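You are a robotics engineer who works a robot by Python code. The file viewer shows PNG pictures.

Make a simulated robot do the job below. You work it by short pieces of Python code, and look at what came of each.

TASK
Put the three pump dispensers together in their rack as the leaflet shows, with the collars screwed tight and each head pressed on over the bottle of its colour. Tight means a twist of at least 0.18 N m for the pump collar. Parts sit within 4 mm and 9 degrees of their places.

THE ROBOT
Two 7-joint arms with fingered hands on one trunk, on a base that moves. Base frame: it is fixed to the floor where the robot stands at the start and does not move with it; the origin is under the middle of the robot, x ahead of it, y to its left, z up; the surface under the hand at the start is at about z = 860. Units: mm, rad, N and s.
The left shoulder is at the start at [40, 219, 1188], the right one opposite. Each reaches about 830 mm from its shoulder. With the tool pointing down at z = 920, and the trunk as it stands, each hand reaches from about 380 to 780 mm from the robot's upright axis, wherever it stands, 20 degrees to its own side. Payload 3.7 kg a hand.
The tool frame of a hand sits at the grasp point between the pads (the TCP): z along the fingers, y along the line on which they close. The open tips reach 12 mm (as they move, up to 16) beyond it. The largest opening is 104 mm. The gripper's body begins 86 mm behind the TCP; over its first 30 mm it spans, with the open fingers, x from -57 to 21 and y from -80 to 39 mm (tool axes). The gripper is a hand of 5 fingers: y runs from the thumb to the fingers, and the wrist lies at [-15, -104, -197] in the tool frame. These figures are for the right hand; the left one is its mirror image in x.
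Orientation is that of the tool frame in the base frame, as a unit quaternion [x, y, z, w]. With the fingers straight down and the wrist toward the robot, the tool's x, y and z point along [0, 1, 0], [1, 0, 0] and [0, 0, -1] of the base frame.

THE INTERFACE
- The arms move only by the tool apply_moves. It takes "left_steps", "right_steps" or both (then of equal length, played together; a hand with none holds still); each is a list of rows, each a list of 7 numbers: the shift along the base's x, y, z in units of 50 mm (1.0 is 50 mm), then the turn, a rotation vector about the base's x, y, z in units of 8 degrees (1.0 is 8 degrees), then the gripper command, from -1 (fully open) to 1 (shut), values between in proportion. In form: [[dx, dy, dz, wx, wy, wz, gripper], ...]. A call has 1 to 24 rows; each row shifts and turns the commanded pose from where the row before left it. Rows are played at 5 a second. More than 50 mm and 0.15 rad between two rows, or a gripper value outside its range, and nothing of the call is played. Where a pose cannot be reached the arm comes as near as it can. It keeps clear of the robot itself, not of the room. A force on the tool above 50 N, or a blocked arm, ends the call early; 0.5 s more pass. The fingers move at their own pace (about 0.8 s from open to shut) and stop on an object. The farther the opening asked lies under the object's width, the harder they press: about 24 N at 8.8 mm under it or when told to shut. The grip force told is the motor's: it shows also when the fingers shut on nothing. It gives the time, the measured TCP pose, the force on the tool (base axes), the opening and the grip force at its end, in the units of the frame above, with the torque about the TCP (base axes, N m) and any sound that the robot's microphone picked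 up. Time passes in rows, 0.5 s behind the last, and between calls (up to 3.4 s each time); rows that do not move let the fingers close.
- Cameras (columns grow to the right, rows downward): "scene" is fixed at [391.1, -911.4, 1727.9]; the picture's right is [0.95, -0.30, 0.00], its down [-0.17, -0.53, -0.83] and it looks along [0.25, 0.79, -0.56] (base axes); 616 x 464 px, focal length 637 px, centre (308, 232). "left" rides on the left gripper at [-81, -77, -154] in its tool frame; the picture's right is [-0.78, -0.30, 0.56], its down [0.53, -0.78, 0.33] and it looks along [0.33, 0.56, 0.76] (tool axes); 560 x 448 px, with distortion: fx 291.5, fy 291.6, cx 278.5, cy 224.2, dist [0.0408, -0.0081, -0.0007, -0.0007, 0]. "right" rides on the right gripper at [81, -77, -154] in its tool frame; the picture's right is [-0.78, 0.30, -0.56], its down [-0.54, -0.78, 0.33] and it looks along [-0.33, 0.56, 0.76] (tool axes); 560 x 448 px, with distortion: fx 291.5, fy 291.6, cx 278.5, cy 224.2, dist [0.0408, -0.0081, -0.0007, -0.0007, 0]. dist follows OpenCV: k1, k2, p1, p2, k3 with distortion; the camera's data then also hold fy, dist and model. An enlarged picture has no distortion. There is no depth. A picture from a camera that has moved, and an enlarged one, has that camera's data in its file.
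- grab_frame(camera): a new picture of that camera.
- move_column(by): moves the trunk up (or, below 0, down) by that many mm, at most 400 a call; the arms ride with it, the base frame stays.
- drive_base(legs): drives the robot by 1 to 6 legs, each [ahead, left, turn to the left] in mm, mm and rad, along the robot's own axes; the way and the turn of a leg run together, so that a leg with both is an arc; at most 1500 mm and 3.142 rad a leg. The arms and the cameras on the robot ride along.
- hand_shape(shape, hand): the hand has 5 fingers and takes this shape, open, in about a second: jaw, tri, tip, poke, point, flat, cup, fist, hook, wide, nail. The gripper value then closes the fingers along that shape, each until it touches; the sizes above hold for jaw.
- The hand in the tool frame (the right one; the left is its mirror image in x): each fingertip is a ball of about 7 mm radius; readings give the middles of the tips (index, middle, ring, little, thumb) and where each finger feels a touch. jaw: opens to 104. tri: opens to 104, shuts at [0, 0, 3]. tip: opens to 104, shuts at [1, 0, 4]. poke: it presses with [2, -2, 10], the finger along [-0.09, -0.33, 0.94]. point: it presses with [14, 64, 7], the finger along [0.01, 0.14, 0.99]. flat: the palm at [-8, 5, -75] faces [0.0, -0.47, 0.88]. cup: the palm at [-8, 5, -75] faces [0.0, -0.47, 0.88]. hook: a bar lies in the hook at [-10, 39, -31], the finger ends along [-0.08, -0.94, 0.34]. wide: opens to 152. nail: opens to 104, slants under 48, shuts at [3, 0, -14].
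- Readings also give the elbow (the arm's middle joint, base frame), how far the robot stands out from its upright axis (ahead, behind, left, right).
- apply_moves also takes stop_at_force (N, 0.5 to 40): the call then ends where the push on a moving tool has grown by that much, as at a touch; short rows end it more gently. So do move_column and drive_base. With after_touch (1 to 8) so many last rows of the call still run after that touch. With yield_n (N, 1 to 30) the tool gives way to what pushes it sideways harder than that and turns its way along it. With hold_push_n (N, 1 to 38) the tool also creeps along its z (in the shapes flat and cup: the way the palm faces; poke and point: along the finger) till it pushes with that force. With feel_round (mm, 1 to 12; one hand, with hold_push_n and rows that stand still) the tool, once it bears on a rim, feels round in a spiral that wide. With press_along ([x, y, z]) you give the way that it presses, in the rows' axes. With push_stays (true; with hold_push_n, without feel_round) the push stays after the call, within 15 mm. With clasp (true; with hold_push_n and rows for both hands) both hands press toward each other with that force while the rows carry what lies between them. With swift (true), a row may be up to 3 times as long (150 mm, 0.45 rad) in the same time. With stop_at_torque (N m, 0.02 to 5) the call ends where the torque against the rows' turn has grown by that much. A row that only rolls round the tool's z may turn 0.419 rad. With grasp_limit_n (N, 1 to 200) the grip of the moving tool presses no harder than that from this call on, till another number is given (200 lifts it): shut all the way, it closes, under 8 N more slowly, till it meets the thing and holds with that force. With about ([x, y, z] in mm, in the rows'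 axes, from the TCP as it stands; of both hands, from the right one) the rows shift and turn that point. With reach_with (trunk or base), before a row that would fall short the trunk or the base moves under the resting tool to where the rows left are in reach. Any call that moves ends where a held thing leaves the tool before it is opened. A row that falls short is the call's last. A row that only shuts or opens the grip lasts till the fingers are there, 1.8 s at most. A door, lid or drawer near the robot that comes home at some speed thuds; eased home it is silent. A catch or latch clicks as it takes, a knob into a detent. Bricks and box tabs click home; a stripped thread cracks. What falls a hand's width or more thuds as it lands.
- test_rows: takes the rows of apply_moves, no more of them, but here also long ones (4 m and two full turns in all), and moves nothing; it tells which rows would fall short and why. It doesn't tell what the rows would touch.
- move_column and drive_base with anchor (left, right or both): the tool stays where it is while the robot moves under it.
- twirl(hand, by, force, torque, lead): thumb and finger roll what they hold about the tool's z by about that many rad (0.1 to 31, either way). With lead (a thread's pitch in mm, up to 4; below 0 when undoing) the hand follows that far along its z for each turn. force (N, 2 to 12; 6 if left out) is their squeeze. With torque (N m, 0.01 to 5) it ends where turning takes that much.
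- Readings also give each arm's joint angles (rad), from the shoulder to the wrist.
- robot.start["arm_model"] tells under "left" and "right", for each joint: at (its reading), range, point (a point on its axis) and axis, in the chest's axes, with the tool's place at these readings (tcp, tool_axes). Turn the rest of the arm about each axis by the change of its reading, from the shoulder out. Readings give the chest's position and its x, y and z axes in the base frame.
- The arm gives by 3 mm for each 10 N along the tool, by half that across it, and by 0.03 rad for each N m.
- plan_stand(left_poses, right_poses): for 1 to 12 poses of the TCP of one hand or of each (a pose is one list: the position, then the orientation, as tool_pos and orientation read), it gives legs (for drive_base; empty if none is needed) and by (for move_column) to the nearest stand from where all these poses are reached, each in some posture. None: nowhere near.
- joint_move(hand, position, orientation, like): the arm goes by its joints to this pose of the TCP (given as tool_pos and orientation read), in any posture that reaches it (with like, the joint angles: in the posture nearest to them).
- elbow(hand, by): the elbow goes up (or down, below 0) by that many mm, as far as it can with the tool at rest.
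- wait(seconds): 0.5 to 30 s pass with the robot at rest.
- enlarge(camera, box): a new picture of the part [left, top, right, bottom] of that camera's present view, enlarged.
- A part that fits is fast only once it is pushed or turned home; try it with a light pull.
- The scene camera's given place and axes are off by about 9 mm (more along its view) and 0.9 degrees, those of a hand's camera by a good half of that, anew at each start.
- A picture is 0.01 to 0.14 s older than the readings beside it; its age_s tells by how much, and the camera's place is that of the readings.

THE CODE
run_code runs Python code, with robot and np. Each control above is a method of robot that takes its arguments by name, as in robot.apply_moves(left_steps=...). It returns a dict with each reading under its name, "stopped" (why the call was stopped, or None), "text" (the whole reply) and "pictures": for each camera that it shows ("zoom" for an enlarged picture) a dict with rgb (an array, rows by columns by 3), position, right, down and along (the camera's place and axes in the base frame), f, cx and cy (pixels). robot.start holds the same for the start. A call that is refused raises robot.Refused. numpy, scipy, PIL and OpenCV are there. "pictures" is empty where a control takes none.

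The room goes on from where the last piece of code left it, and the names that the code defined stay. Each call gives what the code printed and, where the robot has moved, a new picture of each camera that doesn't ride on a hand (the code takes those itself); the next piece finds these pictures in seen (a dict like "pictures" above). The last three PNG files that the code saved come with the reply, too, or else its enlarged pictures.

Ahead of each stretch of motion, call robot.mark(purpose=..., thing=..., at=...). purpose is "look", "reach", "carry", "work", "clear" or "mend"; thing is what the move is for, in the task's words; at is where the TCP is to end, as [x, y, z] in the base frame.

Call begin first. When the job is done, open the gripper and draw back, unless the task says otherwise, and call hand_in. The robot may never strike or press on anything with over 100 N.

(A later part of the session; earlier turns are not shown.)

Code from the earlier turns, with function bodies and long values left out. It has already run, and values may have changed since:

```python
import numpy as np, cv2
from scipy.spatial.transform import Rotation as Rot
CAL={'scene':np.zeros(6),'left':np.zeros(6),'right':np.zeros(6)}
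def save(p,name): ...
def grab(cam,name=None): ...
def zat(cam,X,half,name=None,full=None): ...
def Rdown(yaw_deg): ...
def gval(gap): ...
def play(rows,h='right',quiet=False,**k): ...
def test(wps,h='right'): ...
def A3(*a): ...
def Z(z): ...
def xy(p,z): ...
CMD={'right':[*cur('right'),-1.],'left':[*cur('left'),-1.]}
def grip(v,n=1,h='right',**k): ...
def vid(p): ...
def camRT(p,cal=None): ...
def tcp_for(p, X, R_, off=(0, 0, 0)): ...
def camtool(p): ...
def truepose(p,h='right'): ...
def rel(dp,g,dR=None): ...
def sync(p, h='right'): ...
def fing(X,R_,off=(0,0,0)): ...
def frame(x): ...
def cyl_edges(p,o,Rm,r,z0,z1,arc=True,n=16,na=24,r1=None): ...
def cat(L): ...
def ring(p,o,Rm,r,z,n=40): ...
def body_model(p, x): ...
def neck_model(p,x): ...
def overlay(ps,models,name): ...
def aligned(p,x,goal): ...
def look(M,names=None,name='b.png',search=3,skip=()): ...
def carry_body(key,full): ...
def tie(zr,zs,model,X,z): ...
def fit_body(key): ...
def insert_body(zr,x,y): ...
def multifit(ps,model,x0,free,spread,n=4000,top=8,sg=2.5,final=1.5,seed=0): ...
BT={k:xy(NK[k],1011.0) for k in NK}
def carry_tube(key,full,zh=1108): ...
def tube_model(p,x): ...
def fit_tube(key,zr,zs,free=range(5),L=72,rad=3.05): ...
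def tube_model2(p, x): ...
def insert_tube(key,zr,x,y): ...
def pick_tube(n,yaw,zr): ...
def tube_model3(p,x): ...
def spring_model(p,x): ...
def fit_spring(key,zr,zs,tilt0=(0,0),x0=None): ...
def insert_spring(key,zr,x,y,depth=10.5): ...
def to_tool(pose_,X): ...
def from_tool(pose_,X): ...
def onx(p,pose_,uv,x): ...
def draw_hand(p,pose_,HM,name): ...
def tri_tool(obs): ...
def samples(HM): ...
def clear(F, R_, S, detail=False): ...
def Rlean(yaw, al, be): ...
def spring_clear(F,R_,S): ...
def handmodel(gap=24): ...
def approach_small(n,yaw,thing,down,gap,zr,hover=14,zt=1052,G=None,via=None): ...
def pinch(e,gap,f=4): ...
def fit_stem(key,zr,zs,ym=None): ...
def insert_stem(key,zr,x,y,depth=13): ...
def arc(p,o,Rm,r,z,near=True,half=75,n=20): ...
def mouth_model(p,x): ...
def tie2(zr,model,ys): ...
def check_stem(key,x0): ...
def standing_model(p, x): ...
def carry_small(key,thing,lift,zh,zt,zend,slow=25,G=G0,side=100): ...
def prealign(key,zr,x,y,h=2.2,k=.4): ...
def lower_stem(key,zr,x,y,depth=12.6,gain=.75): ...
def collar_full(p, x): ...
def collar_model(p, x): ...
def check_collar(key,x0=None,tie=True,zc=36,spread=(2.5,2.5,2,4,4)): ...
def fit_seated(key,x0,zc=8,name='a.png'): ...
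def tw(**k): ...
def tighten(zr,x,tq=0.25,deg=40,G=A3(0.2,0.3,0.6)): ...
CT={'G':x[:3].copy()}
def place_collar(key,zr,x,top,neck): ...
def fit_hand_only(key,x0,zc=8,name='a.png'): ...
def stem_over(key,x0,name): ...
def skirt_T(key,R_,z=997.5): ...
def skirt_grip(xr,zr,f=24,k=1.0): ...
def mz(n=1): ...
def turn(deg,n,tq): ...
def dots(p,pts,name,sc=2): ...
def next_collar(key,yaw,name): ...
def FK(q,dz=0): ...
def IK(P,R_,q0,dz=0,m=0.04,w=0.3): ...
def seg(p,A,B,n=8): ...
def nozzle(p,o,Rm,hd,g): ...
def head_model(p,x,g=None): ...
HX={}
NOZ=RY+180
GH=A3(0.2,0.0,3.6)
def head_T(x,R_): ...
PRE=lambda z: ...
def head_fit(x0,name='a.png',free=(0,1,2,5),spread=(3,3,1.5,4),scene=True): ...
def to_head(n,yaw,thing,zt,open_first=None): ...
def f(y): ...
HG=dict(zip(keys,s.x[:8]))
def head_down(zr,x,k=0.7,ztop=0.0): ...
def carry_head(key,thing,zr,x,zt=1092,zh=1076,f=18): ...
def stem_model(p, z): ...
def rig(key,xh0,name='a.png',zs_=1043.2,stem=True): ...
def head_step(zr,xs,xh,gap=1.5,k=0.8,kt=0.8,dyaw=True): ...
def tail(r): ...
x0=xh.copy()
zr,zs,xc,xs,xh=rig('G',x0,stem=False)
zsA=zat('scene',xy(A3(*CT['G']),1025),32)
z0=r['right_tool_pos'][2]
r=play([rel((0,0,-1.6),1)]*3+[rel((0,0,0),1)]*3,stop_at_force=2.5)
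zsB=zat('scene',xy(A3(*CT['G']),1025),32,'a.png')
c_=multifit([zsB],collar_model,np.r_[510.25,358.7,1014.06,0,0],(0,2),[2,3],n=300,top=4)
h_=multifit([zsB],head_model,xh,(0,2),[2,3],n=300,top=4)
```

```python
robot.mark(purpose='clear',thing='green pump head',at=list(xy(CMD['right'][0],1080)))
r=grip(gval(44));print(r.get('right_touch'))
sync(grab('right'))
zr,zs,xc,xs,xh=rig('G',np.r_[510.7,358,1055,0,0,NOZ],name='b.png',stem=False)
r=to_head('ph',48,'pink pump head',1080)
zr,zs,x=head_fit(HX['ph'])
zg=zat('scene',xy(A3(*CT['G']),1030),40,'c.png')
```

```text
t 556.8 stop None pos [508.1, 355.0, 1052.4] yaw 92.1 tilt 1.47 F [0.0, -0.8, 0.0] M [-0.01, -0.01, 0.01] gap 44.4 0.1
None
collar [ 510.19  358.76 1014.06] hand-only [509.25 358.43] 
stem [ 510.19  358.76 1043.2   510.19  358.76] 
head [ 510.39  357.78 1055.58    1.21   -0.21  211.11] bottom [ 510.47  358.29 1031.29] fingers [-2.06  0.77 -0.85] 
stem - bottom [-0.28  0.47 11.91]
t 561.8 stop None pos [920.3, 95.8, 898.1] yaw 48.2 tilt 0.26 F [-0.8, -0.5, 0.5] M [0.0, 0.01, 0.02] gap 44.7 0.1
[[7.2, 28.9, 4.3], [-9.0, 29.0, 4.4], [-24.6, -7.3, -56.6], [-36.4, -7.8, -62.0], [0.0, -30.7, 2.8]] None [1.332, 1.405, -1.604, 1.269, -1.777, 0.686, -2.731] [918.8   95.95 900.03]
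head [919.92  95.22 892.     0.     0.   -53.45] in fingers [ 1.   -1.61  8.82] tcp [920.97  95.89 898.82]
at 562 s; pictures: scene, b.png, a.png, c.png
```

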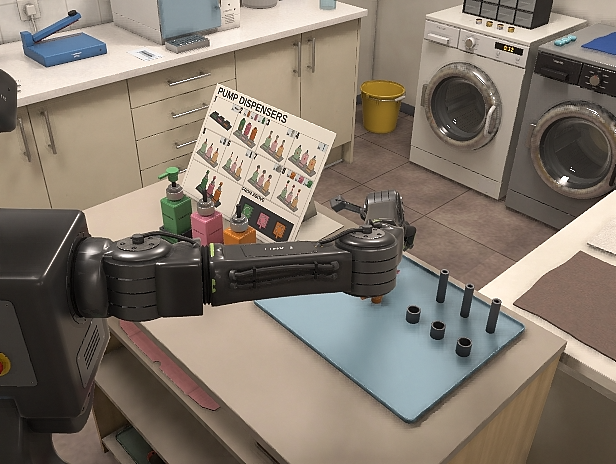

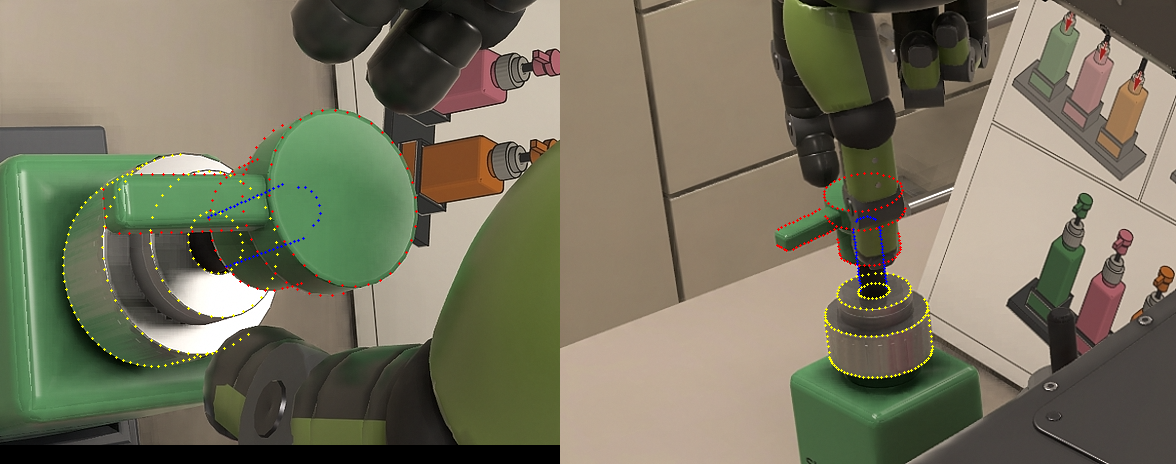

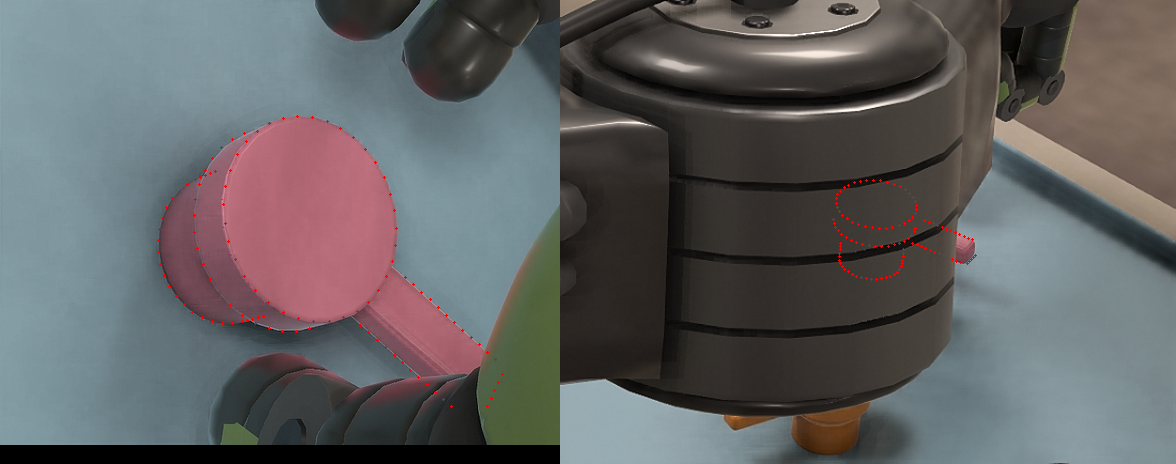

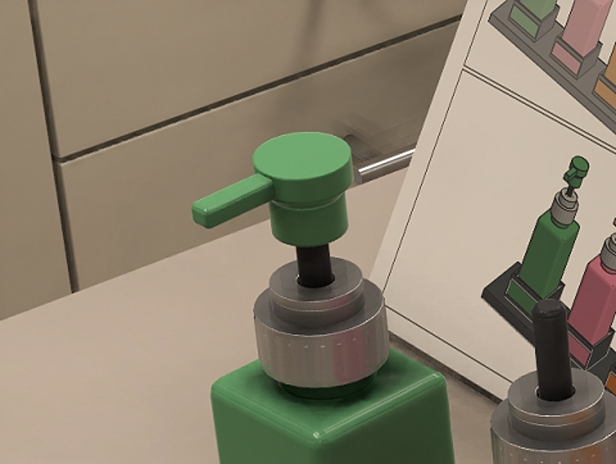

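```python
def head_down(zr,x,k=0.7,ztop=0.0):
    pz=truepose(zr);q=to_tool(pz,x[:3]);e=pz[1].apply(q-A3(GH[0],GH[1],ztop));e[:2]*=k;print('e',e)
    assert np.linalg.norm(e[:2])<4 and -14<e[2]<0
    r=play([rel(e*.6,gval(44)),rel(e*.4,gval(40)),rel((0,0,0),gval(40))]);print(r['right_fingertips'],r.get('right_touch'));return r
ST={}
for key in 'PO':
    z_=zat('scene',xy(A3(*CT[key]),1028),30)
    c_=multifit([z_],collar_model,np.r_[CT[key],0,0],(0,1),[2,3],n=300,top=4)
    s_=multifit([z_],stem_model,[c_[0],c_[1],1043.2,c_[0],c_[1]],(0,2,3),[2,2,1],n=300,top=4);ST[key]=(c_,s_);print(key,c_,s_)
    overlay([z_],[(collar_model,c_),(stem_model,s_)],'b.png' if key=='P' else 'c.png')
r=head_down(zr,x)
zr,zs,x=head_fit(x,spread=(2,2,1.5,2))
q=to_tool(truepose(zr),x[:3])
if np.linalg.norm(q[:2])<2 and abs(q[2])<1.2:
    r=grip(1,2,grasp_limit_n=6);print(r['right_fingertips'],r.get('right_touch'))
    zr,zs,x=head_fit(x,free=(0,1,2,3,4,5),spread=(2,2,1.5,2,2,4))
```

```text
P [ 565.41  274.67 1013.81    0.      0.  ] [ 565.37  274.67 1042.74  565.17  274.67]
O [ 620.36  190.45 1014.2     0.      0.  ] [ 620.57  190.45 1043.3   620.7   190.45]
e [-1.19 -0.44 -8.81]
t 562.9 stop None pos [917.8, 95.8, 890.1] yaw 48.2 tilt 0.26 F [0.6, 0.0, -0.8] M [0.05, -0.01, 0.01] gap 39.9 0.1
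[[7.5, 27.5, 5.7], [-9.0, 26.7, 4.1], [-24.4, -7.5, -55.7], [-36.8, -8.8, -62.7], [0.4, -26.5, 2.3]] None
head [919.11  96.05 893.17   0.     0.   -53.73] in fingers [ 0.22 -0.57  0.44] tcp [918.86  96.5  891.61]
t 564.6 stop None pos [917.9, 95.7, 890.2] yaw 48.2 tilt 0.26 F [0.3, 0.4, 0.1] M [-0.02, -0.01, 0.01] gap 19.9 5.8
[[8.6, 18.1, 4.3], [-8.6, 15.6, 3.7], [-25.0, -6.6, -61.2], [-35.5, -7.4, -67.5], [-0.5, -18.5, 3.0]] [[6.1, 11.9, 4.3], [-5.6, 12.0, 4.4], None, None, [0.5, -14.5, 3.4]]
head [919.61  96.4  892.33  -0.81  -1.44 -55.49] in fingers [0.14 0.1  1.37] tcp [918.86  96.41 891.71]
at 565 s; pictures: scene, b.png, c.png, a.png
```

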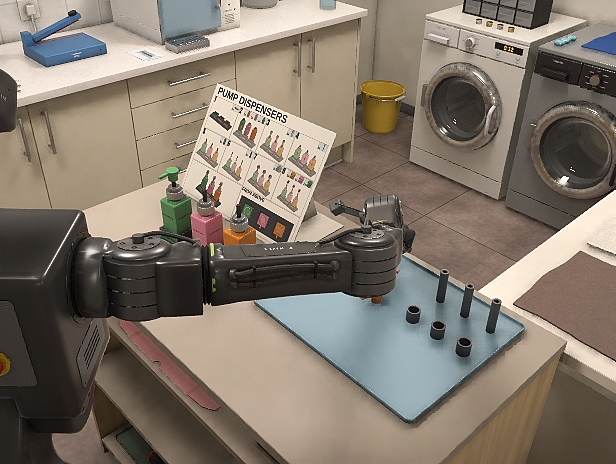

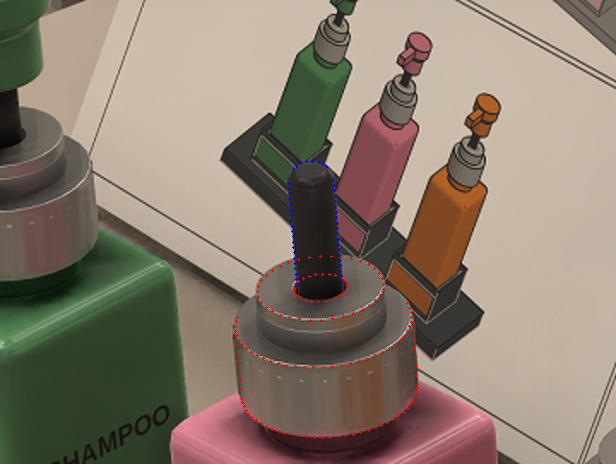

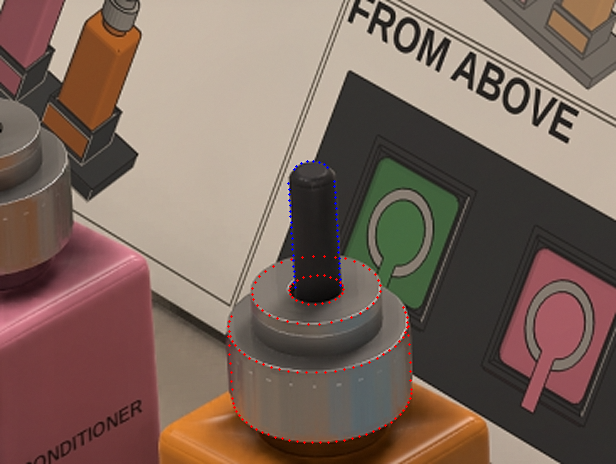

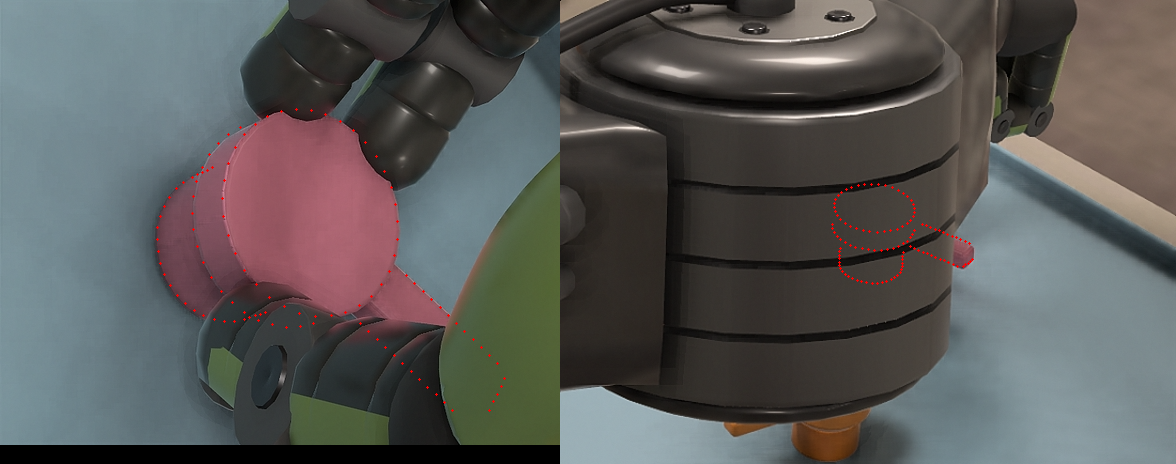

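```python
CT['P']=A3(565.3,274.7,1013.9);CT['O']=A3(620.3,190.6,1014.1);CT['G']=A3(510.25,358.7,1014.0)
x[5]=-54.5
x0=carry_head('P','pink pump head',zr,x,f=22)
zr=zat('right',xy(A3(*CT['P']),1050),75,'b.png')
zr,zs,xc,xs,xh=rig('P',x0)
```

```text
place yaw -44.097694070060435 q [0.14 0.1  1.37]
t 569.7 stop None pos [565.3, 274.4, 1075.1] yaw -43.7 tilt 0.34 F [0.5, 0.7, -0.9] M [0.01, 0.02, 0.02] gap 18.4 21.7
[[6.0, 12.6, 4.1], [-8.0, 10.8, 2.2], None, None, [0.3, -14.3, 3.0]] [[8.1, 16.1, 4.4], [-10.2, 14.9, 2.9], [-26.6, -4.8, -65.0], [-36.7, -4.3, -69.8], [0.3, -18.4, 3.5]] [1.965, 0.26, -2.093, 1.042, -1.344, 2.0, -0.539] [ 565.33  275.45 1075.37]
collar [ 565.75  274.93 1013.9 ] hand-only [564.77 274.97] 
stem [ 565.26  276.7  1043.2   566.47  275.8 ] 
head [ 565.24  274.47 1076.88   -0.45    1.64  211.53] bottom [ 564.55  274.29 1052.6 ] fingers [ 0.03 -0.22  0.08] 
stem - bottom [ 0.71  2.41 -9.4 ]
at 570 s; pictures: scene, b.png, a.png
```

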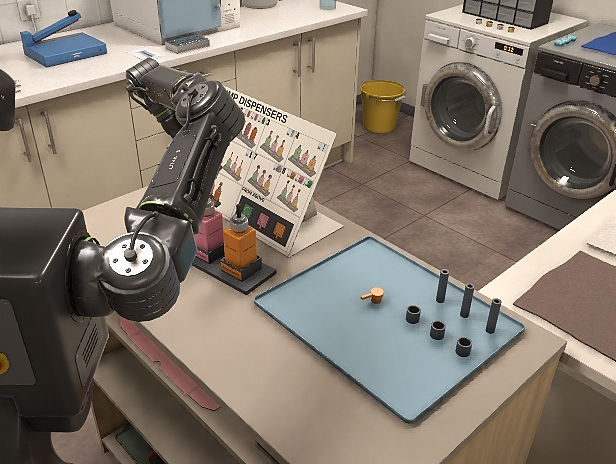

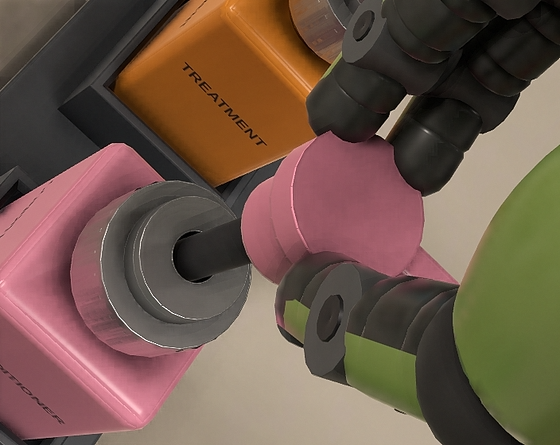

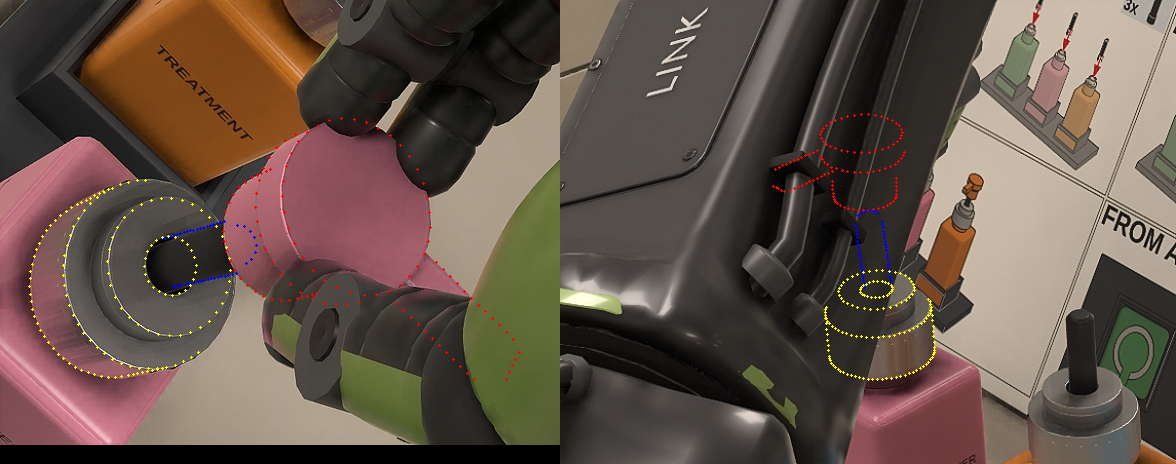

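```python
def head_model2(p,x):
    # head seen from the hand with the thumb in front: only the parts that are visible
    g=HG;o=np.array(x[:3]);Rm=frame(x);u,nn=head_model(p,x)
    rgb=p['rgb'].astype(float);ui=np.clip(np.round(u).astype(int),0,[rgb.shape[1]-1,rgb.shape[0]-1]);return u,nn
def rig_hand(key,xh0,name='a.png',stem=True):
    c=A3(*CT[key]);zr=zat('right',xy(c,xh0[2]-26),60);CAL[vid(zr)]=np.zeros(6)
    x3=multifit([zr],collar_model,np.r_[c,0,0],(0,1,2),[3,3,2],n=800,top=4)
    xr=multifit([zr],collar_model,np.r_[c,0,0],(0,1),[3,3],n=400,top=4)
    xh=multifit([zr],head_model,xh0,range(6),[2,2,1.5,2,2,2],n=2000,top=5)
    xs=np.array([xr[0],xr[1],1043.0,xr[0],xr[1]])
    if stem:
        A,t=camRT(zr);v=(t-c)*[1,1,0];v/=np.linalg.norm(v);lat=np.array([-v[1],v[0]])
        def sm(p,y):
            a=np.r_[xr[:2]+y[0]*lat,1043.];b=np.r_[xr[:2]+y[1]*lat,1014.];d=a-b;L=np.linalg.norm(d);Rm=Rot.align_vectors([d/L],[[0,0,1]])[0]
            return cyl_edges(p,a,Rm,4.68,-L+3,-8,arc=False,n=20)
        y=multifit([zr],sm,[0,0],(0,1),[1.5,1],n=200,top=3);print('stem lateral',y,lat);xs[:2]+=y[0]*lat;xs[3:]+=y[1]*lat
    overlay([zr],[(head_model,xh),(stem_model,xs),(collar_model,xr)],name)
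    bot=A3(*xh[:3])+frame(xh).apply([0,0,-HG['h']]);pz=truepose(zr)
    print('collar',xr[:3],'free z',x3[:3],'tcp',pz[0],'\nstem',xs,'\nhead',xh,'bottom',bot,'fingers',to_tool(pz,xh[:3]),'\nstem - bottom',xs[:3]-bot)
    return zr,xr,xs,xh
zr,xc,xs,xh=rig_hand('P',np.r_[564.3,274.4,1076.5,0,0,NOZ])
```

```text
stem lateral [0.17 0.06] [-1.   -0.01]
collar [ 564.71  274.97 1013.9 ] free z [ 564.72  276.19 1016.78] tcp [ 564.58  275.11 1074.95] 
stem [ 564.53  274.97 1043.    564.64  274.97] 
head [ 564.16  274.57 1076.92   -0.42    1.49  211.85] bottom [ 563.53  274.39 1052.63] fingers [ 0.01 -0.33  0.04] 
stem - bottom [ 1.    0.57 -9.63]
at 570 s; pictures: a.png
```

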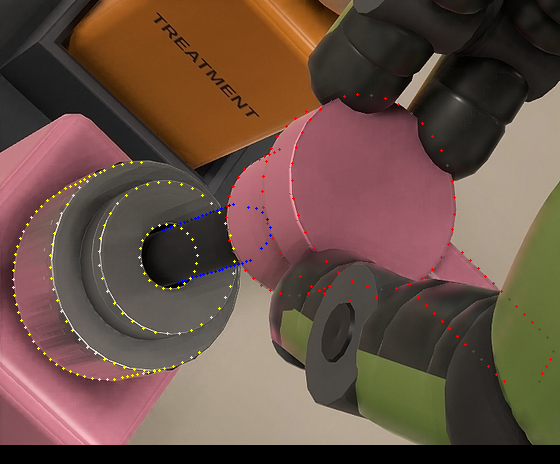

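```python
T,Rt=CMD['right'][:2];test([(T-Z(26),Rt,1)])
r,x0=head_step(zr,xs,xh,gap=1.8,k=0.9,kt=0.7);print(r['right_joint angles'])
zr,xc,xs,xh=rig_hand('P',x0)
```

```text
every row is in reach
right fingertips at the last pose, as now bent (base frame): [[583.0, 269.0, 1044.0], [569.0, 257.0, 1045.0], [544.0, 260.0, 1113.0], [536.0, 252.0, 1118.0], [553.0, 287.0, 1045.0]]
e [ 0.9   0.52 -7.83] dp [ 0.48  0.42 -7.82] [ 0.3  -1.04  1.61]
t 570.5 stop None pos [566.9, 275.3, 1066.2] yaw -42.5 tilt 0.77 F [-0.1, 0.5, -0.7] M [0.01, 0.02, -0.03] gap 18.4 21.8
[1.981, 0.251, -2.14, 1.065, -1.33, 1.963, -0.545]
stem lateral [-0.01  0.26] [-1.   -0.03]
collar [ 566.9   274.44 1013.9 ] free z [ 566.81  275.84 1017.29] tcp [ 567.84  275.35 1067.49] 
stem [ 566.91  274.44 1043.    566.64  274.43] 
head [ 567.43  274.81 1069.48   -0.31    0.57  212.85] bottom [ 567.19  274.67 1045.19] fingers [ 0.04 -0.32  0.01] 
stem - bottom [-0.27 -0.23 -2.19]
at 571 s; pictures: scene, a.png
```

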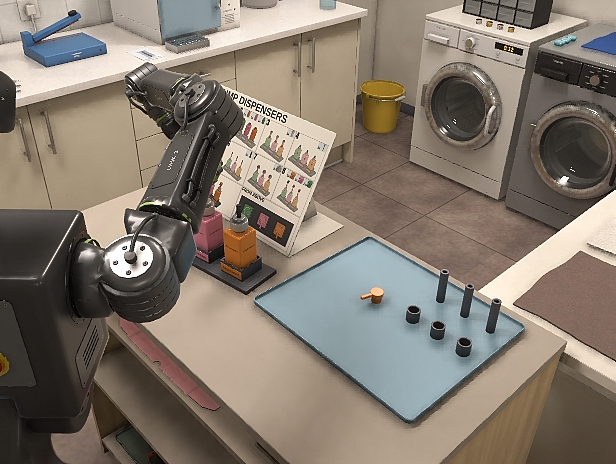

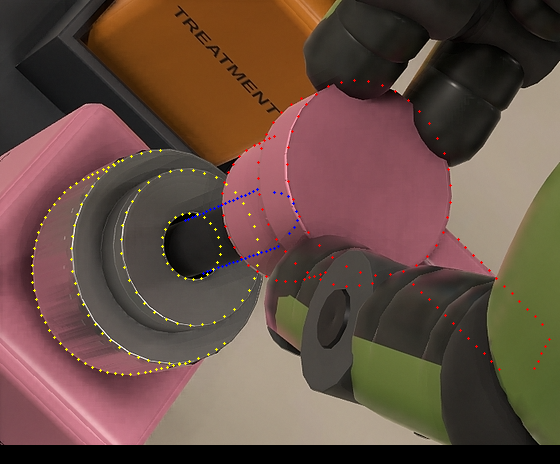

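```python
def press_head(thing,key,d0=(0,0)):
    robot.mark(purpose='work',thing=thing,at=list(xy(A3(*CT[key]),1052)))
    r=play([rel((d0[0],d0[1],-1.2),1)]+[rel((0,0,-1.9),1)]*3,stop_at_force=3.2,grasp_limit_n=24);print(tail(r))
    if r['stopped'] or r['right_contact_force'][2]>2.5: return r,False
    r=play([rel((0,0,-2.0),1)]*7,stop_at_force=14);print(tail(r),r.get('right_touch'));snap='snap' in r['text']
    return r,snap
z0=r['right_tool_pos'][2]
r,snap=press_head('pink pump head','P',(-.2,-.1))
x0=xh.copy();x0[2]+=r['right_tool_pos'][2]-z0
zr,xc,xs,xh=rig_hand('P',x0,stem=False)
```

```text
t 571.7 stop None pos [564.6, 275.5, 1059.7] yaw -42.5 tilt 0.72 F [0.2, -0.1, 2.0] M [-0.01, 0.0, 0.01] gap 17.5 24.0
time: 571.7
t 573.5 stop None pos [565.2, 275.2, 1050.0] yaw -42.5 tilt 0.81 F [-0.6, -0.2, 10.3] M [-0.01, 0.02, -0.01] gap 17.5 24.0
time: 573.5 || heard: snap [[5.2, 12.7, 4.3], [-7.0, 11.3, 4.1], None, None, [1.1, -14.2, 2.8]]
collar [ 565.62  273.47 1013.9 ] free z [ 565.72  274.81 1016.66] tcp [ 566.47  273.91 1051.01] 
stem [ 565.62  273.47 1043.    565.62  273.47] 
head [ 566.23  274.34 1053.76    0.04   -0.27  211.72] bottom [ 566.35  274.35 1029.47] fingers [ 0.89 -0.84 -0.75] 
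stem - bottom [-0.73 -0.88 13.53]
at 574 s; pictures: scene, a.png
```

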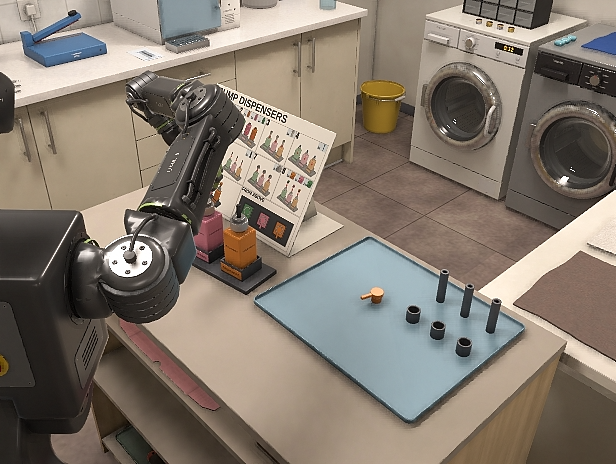

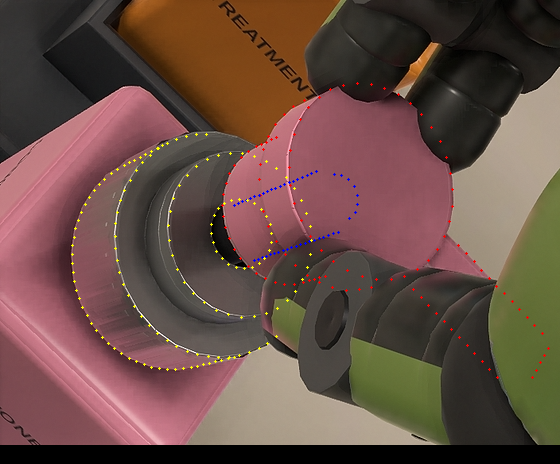

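```python
T,Rt=CMD['right'][:2];Ra=Rdown(-48);Rb=Rdown(-48+NOZ-HX['oh'][5])
test([(xy(T,1080),Rt,0),(PRE(1080),Rdown(-45),0),(head_T(HX['oh'],Ra),Ra,0),(PRE(1090),Rdown(-35),0),(xy(BT['O'],1090),Rb,0),(xy(BT['O'],1044),Rb,0)])
robot.mark(purpose='clear',thing='pink pump head',at=list(xy(CMD['right'][0],1080)))
r=play([rel((0,0,2.6),1)]*3+[rel((0,0,0),gval(44))]);print(tail(r),r.get('right_touch'))
zr,xc,xs,xh=rig_hand('P',np.r_[xh[:2],1055,0,0,NOZ],name='b.png',stem=False)
```

```text
every row is in reach
right fingertips at the last pose, as now bent (base frame): [[639.0, 192.0, 1039.0], [632.0, 176.0, 1039.0], [608.0, 168.0, 1108.0], [603.0, 158.0, 1113.0], [606.0, 198.0, 1040.0]]
t 575.8 stop None pos [565.7, 274.5, 1052.5] yaw -42.5 tilt 0.67 F [-0.4, 0.0, -0.2] M [-0.04, 0.01, 0.02] gap 43.4 0.1
time: 575.8 None
collar [ 565.78  275.36 1013.9 ] free z [ 565.75  276.89 1017.46] tcp [ 566.73  274.98 1053.87] 
stem [ 565.78  275.36 1043.    565.78  275.36] 
head [ 565.87  275.37 1054.56    0.57   -0.45  212.97] bottom [ 566.06  275.61 1030.27] fingers [ 0.41 -1.29  1.3 ] 
stem - bottom [-0.28 -0.25 12.73]
at 576 s; pictures: scene, b.png
```

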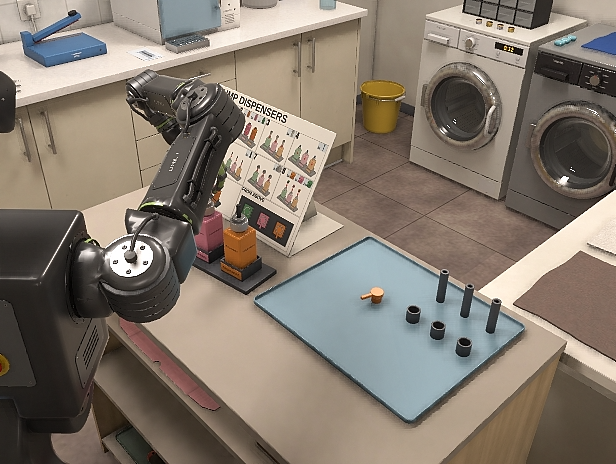

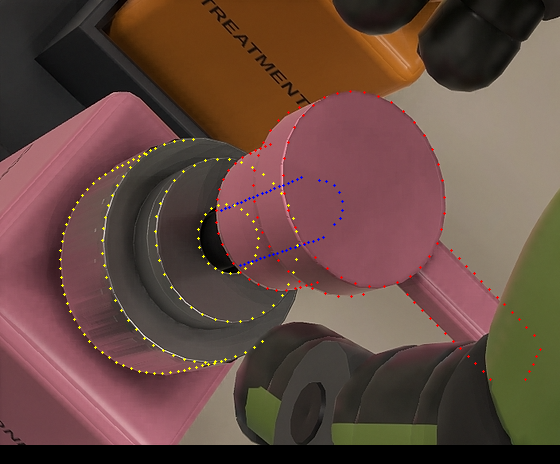

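```python
sync(grab('right'))
r=to_head('oh',-48,'orange pump head',1082)
zr,zs,x=head_fit(HX['oh'])
zz2=[]
for key in 'GP':
    z_=zat('scene',xy(A3(*CT[key]),1035),36);zz2.append(z_)
    h_=multifit([z_],head_model,np.r_[xy(A3(*CT[key]),1055),0,0,NOZ],(0,2,5),[2,3,8],n=600,top=4);print(key,h_)
    overlay([z_],[(head_model,h_)],'b.png' if key=='G' else 'c.png')
```

```text
t 580.6 stop None pos [866.4, 15.7, 898.0] yaw -47.8 tilt 0.36 F [0.5, -0.3, 0.1] M [0.01, 0.0, 0.0] gap 43.4 0.2
[[9.2, 28.7, 3.7], [-9.4, 29.4, 4.3], [-24.5, -7.1, -56.8], [-36.2, -7.6, -62.0], [-0.6, -30.0, 3.0]] None [1.794, 1.229, -2.196, 1.431, -1.93, 1.602, -0.812] [867.83  14.66 900.03]
head [867.63  13.26 891.52   0.     0.   186.88] in fingers [-0.06  0.83  9.46] tcp [867.33  14.67 898.98]
G [ 509.83  358.7  1054.85    0.      0.    213.45]
P [ 565.66  274.7  1053.77    0.      0.    214.34]
at 581 s; pictures: scene, a.png, b.png, c.png
```

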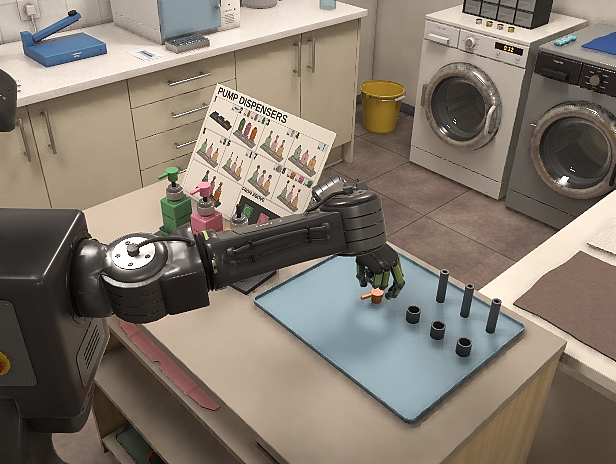

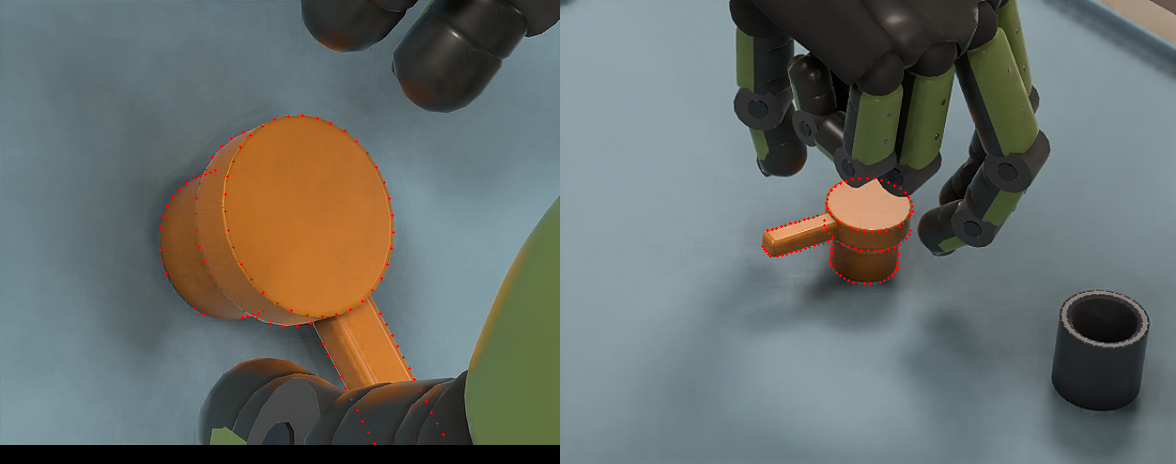

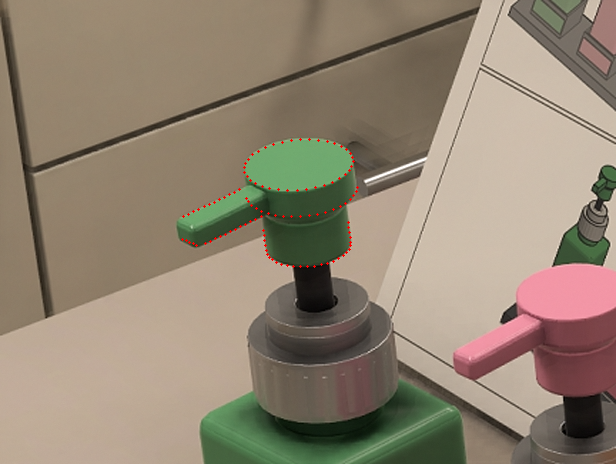

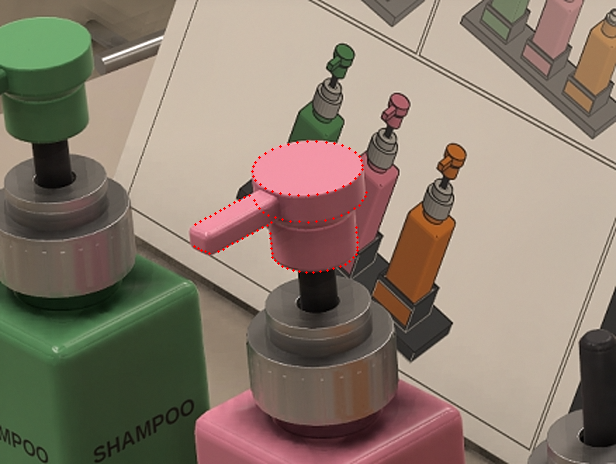

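```python
r=head_down(zr,x,ztop=0.3)
zr,zs,x=head_fit(x,spread=(2,2,1.5,2))
q=to_tool(truepose(zr),x[:3])
if np.linalg.norm(q[:2])<2 and abs(q[2])<1.4:
    r=grip(1,2,grasp_limit_n=6);print(r['right_fingertips'],r.get('right_touch'))
    zr,zs,x=head_fit(x,free=(0,1,2,3,4),spread=(2,2,1.5,2,2))
    xsn=multifit([zs],head_model,np.r_[HX['oh'][:5],x[5]],(0,1,5),[2,2,6],n=400,top=4);print('scene',xsn)
```

```text
e [ 0.29 -0.54 -9.16]
t 581.7 stop None pos [866.7, 15.6, 890.1] yaw -47.8 tilt 0.36 F [-0.2, -0.3, -0.4] M [-0.01, 0.0, 0.02] gap 39.4 0.1
[[9.2, 27.0, 3.7], [-8.8, 26.8, 4.4], [-24.5, -7.1, -56.8], [-36.7, -9.1, -62.1], [0.1, -28.0, 3.6]] None
head [867.22  13.   892.14   0.     0.   186.71] in fingers [ 0.1  -0.04 -0.03] tcp [867.43  13.66 890.12]
t 583.4 stop None pos [866.8, 15.6, 890.3] yaw -47.8 tilt 0.36 F [0.0, 0.7, 1.0] M [-0.01, 0.01, 0.0] gap 19.1 5.0
[[9.3, 15.5, 5.2], [-9.5, 16.8, 4.3], [-25.2, -6.9, -60.9], [-36.3, -6.7, -67.8], [0.2, -20.8, 3.1]] [[4.9, 10.4, 4.8], [-6.4, 10.3, 3.1], None, None, [-0.5, -15.0, 3.0]]
head [865.95  13.59 891.99  -0.72   0.04 186.71] in fingers [-0.55 -1.36  0.28] tcp [867.53  13.72 890.28]
scene [866.36  14.64 891.83   0.     0.   188.46]
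at 583 s; pictures: scene, a.png
```

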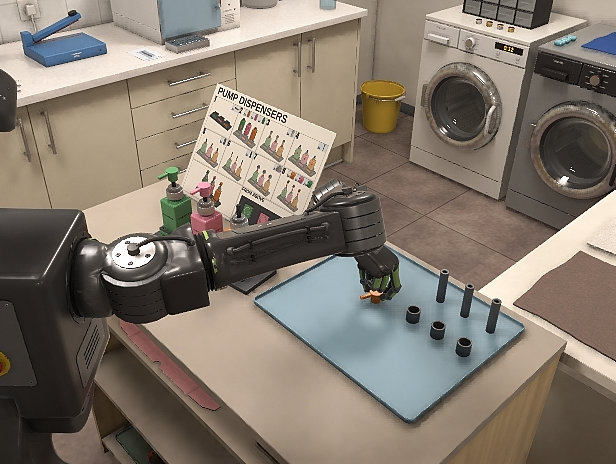

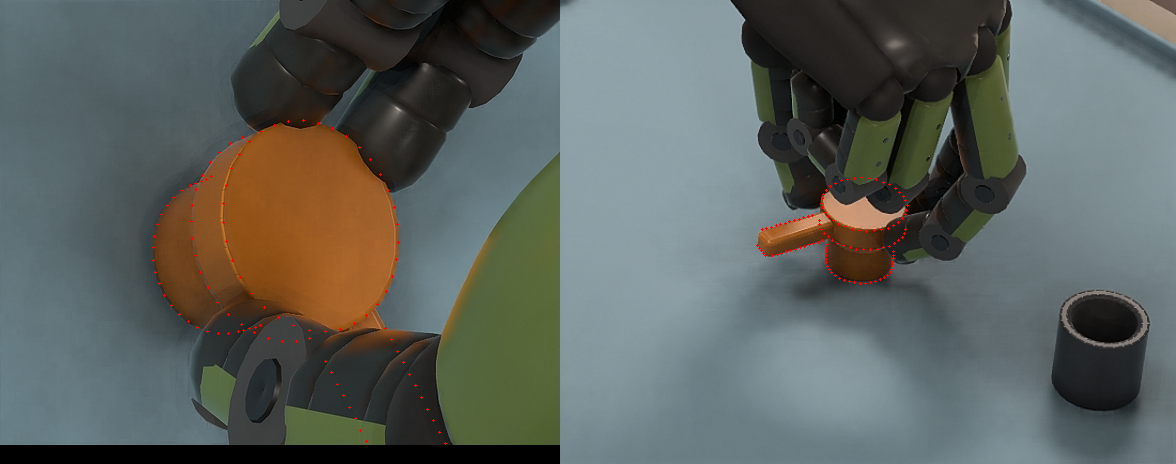

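```python
x[5]=188.0
x0=carry_head('O','orange pump head',zr,x,zt=1086,f=22)
zs=zat('scene',xy(A3(*CT['O']),1045),50,'b.png')
zr,xc,xs,xh=rig_hand('O',x0)
```

```text
place yaw -22.49597932988177 q [-0.55 -1.36  0.28]
t 587.3 stop None pos [622.5, 191.9, 1074.3] yaw -22.3 tilt 0.32 F [0.2, 0.0, -0.2] M [-0.06, -0.02, 0.01] gap 17.4 22.3
[[5.8, 11.2, 3.7], [-8.3, 11.3, 3.2], None, None, [1.3, -13.6, 2.2]] [[8.6, 13.5, 4.7], [-9.7, 15.0, 3.0], [-25.9, -3.8, -64.5], [-36.5, -6.5, -69.8], [-0.5, -20.0, 2.7]] [2.112, 0.661, -2.093, 1.648, -1.564, 1.895, -0.702] [ 621.66  191.39 1074.28]
stem lateral [-0.74  0.31] [-0.93 -0.36]
collar [ 619.23  190.56 1014.1 ] free z [ 618.93  191.61 1016.31] tcp [ 621.13  191.82 1074.07] 
stem [ 619.92  190.83 1043.    618.94  190.45] 
head [ 620.14  191.16 1076.41   -2.19    1.18  211.8 ] bottom [ 619.64  190.23 1052.14] fingers [-0.29 -1.06 -0.33] 
stem - bottom [ 0.27  0.6  -9.14]
at 587 s; pictures: scene, b.png, a.png
```

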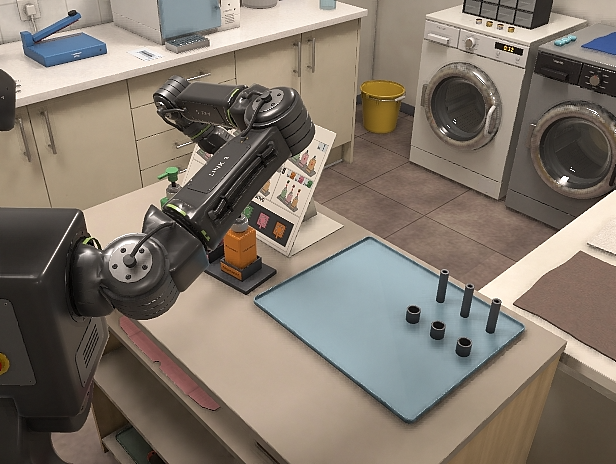

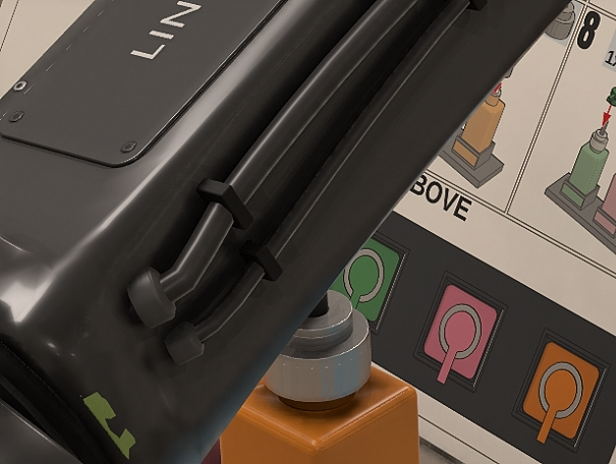

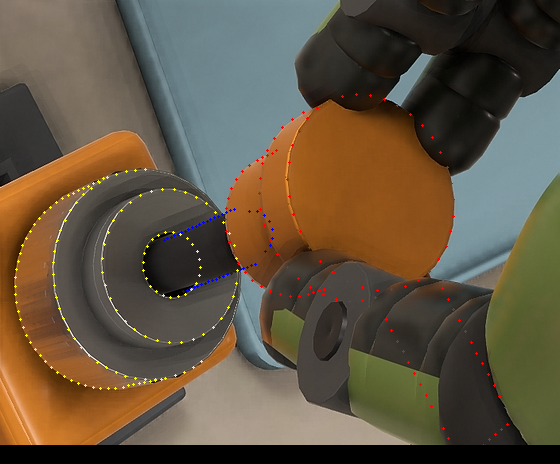

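```python
xs[:2]=xc[:2]+[0.2,0]
r,x0=head_step(zr,xs,xh,gap=1.8,k=0.9,kt=0.7,dyaw=False);print(r['right_joint angles'])
zr,xc,xs,xh=rig_hand('O',x0,stem=False)
```

```text
e [-0.19  0.29 -7.34] dp [-0.51 -0.3  -7.29] [ 1.54 -0.83  0.  ]
t 588.4 stop None pos [621.2, 191.4, 1067.2] yaw -22.3 tilt 1.47 F [0.3, -0.6, 0.1] M [0.0, 0.0, -0.03] gap 17.3 22.2
[2.107, 0.677, -2.096, 1.688, -1.585, 1.873, -0.656]
collar [ 620.4   191.79 1014.1 ] free z [ 619.89  192.84 1017.16] tcp [ 621.39  191.72 1067.11] 
stem [ 620.4   191.79 1043.    620.4   191.79] 
head [ 620.24  190.96 1069.79   -0.3     0.93  212.71] bottom [ 619.85  190.84 1045.5 ] fingers [-0.37 -1.18 -0.71] 
stem - bottom [ 0.55  0.95 -2.5 ]
at 588 s; pictures: scene, a.png
```

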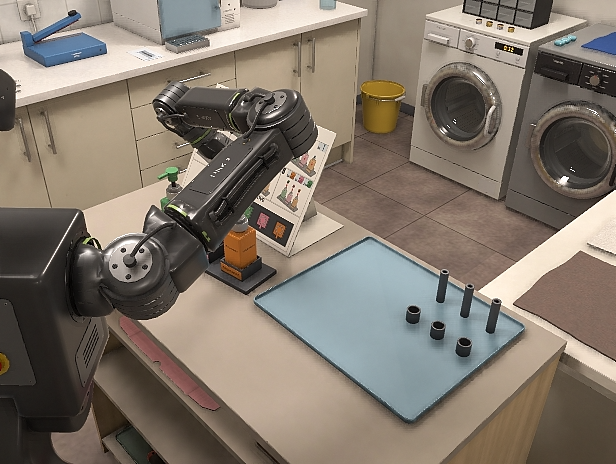

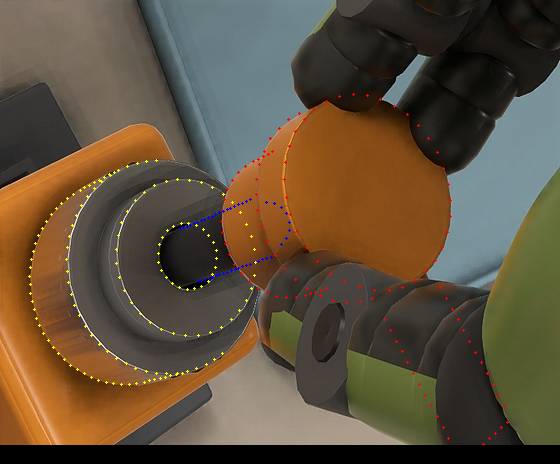

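```python
z0=r['right_tool_pos'][2]
r,snap=press_head('orange pump head','O',(.7,.9))
x0=xh.copy();x0[2]+=r['right_tool_pos'][2]-z0
zr,xc,xs,xh=rig_hand('O',x0,stem=False)
```

```text
t 589.6 stop None pos [621.6, 193.0, 1060.4] yaw -22.3 tilt 1.47 F [0.5, 0.7, 1.5] M [-0.01, 0.02, 0.01] gap 17.4 17.1
time: 589.6
t 591.5 stop None pos [620.3, 192.8, 1049.9] yaw -22.3 tilt 1.81 F [0.3, 0.3, 9.9] M [-0.03, 0.06, 0.02] gap 17.7 23.8
time: 591.5 || heard: snap [[5.9, 11.7, 4.5], [-6.7, 11.2, 2.9], None, None, [0.0, -15.8, 2.9]]
collar [ 620.8   191.01 1014.1 ] free z [ 620.08  192.24 1017.21] tcp [ 621.54  192.94 1050.8 ] 
stem [ 620.8   191.01 1043.    620.8   191.01] 
head [ 619.9   192.26 1054.52   -0.58    0.38  210.82] bottom [ 619.74  192.01 1030.23] fingers [-0.43 -1.66 -1.76] 
stem - bottom [ 1.07 -1.   12.77]
at 591 s; pictures: scene, a.png
```

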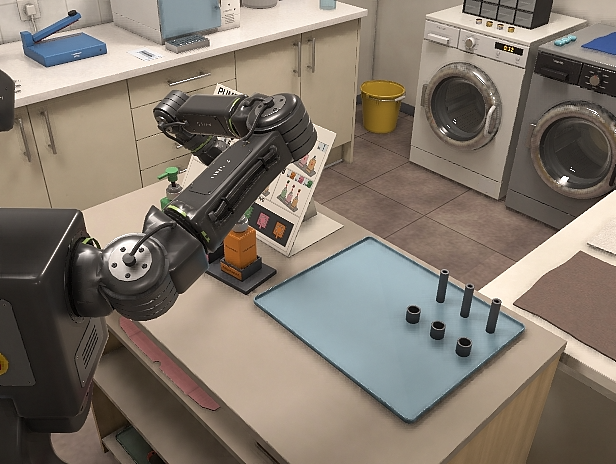

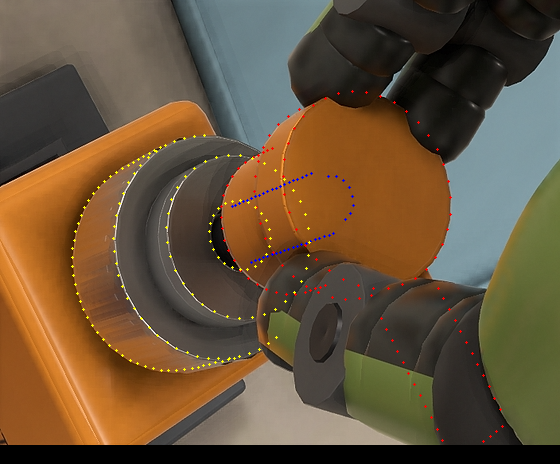

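```python
robot.mark(purpose='clear',thing='orange pump head',at=[720,-20,1110])
r=play([rel((0,-.3,2.6),1)]*3+[rel((0,0,0),gval(50))]);print(tail(r),r.get('right_touch'))
zr,xc,xs,xh=rig_hand('O',np.r_[xh[:2],1055,0,0,NOZ],name='b.png',stem=False)
p=grab('right','a.png')
qn=np.array(r['right_joint angles']);cam=np.array([391.1,-911.4,1727.9])
def sd(a,b,c,d):
    u=np.linspace(a,b,40);v=np.linspace(c,d,200);return np.min(np.linalg.norm(u[:,None]-v[None],axis=2))
for P,yw in [((720,-20,1110),-10),((740,-60,1110),-15),((760,-100,1110),-20),((700,-100,1120),-20)]:
    q,e=IK(A3(*P),Rdown(yw),qn);pts=FK(q)[2]
    print(P,yw,round(e,1),q.round(2),[round(min(sd(a,b,cam,xy(A3(*CT[k]),z)) for a,b in [(pts[1],pts[3]),(pts[3],pts[5])])) for k in 'GPO' for z in (900,1040)])
```

```text
t 593.4 stop None pos [621.5, 192.1, 1053.4] yaw -22.3 tilt 1.54 F [-0.4, 0.6, 0.0] M [0.01, 0.02, -0.01] gap 51.2 0.1
time: 593.4 None
collar [ 619.93  190.4  1014.1 ] free z [ 619.59  191.49 1016.51] tcp [ 621.46  190.7  1053.02] 
stem [ 619.93  190.4  1043.    619.93  190.4 ] 
head [ 619.66  191.11 1053.69   -0.59    0.33  211.2 ] bottom [ 619.52  190.86 1029.4 ] fingers [ 0.4  -2.22  1.33] 
stem - bottom [ 0.41 -0.46 13.6 ]
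(720, -20, 1110) -10 35.6 [ 2.81  1.35 -2.53  2.13 -1.83  1.97 -1.2 ] [59, 128, 28, 99, 5, 68]
(740, -60, 1110) -15 73.8 [ 2.78  1.41 -2.53  2.04 -1.9   1.97 -1.26] [62, 132, 34, 106, 3, 76]
(760, -100, 1110) -20 106.7 [ 2.77  1.48 -2.53  1.92 -2.01  1.97 -1.36] [67, 138, 41, 114, 14, 87]
(700, -100, 1120) -20 117.2 [ 2.77  1.18 -2.53  2.27 -1.57  1.97 -0.77] [47, 103, 11, 79, 27, 42]
at 593 s; pictures: scene, b.png, a.png
```

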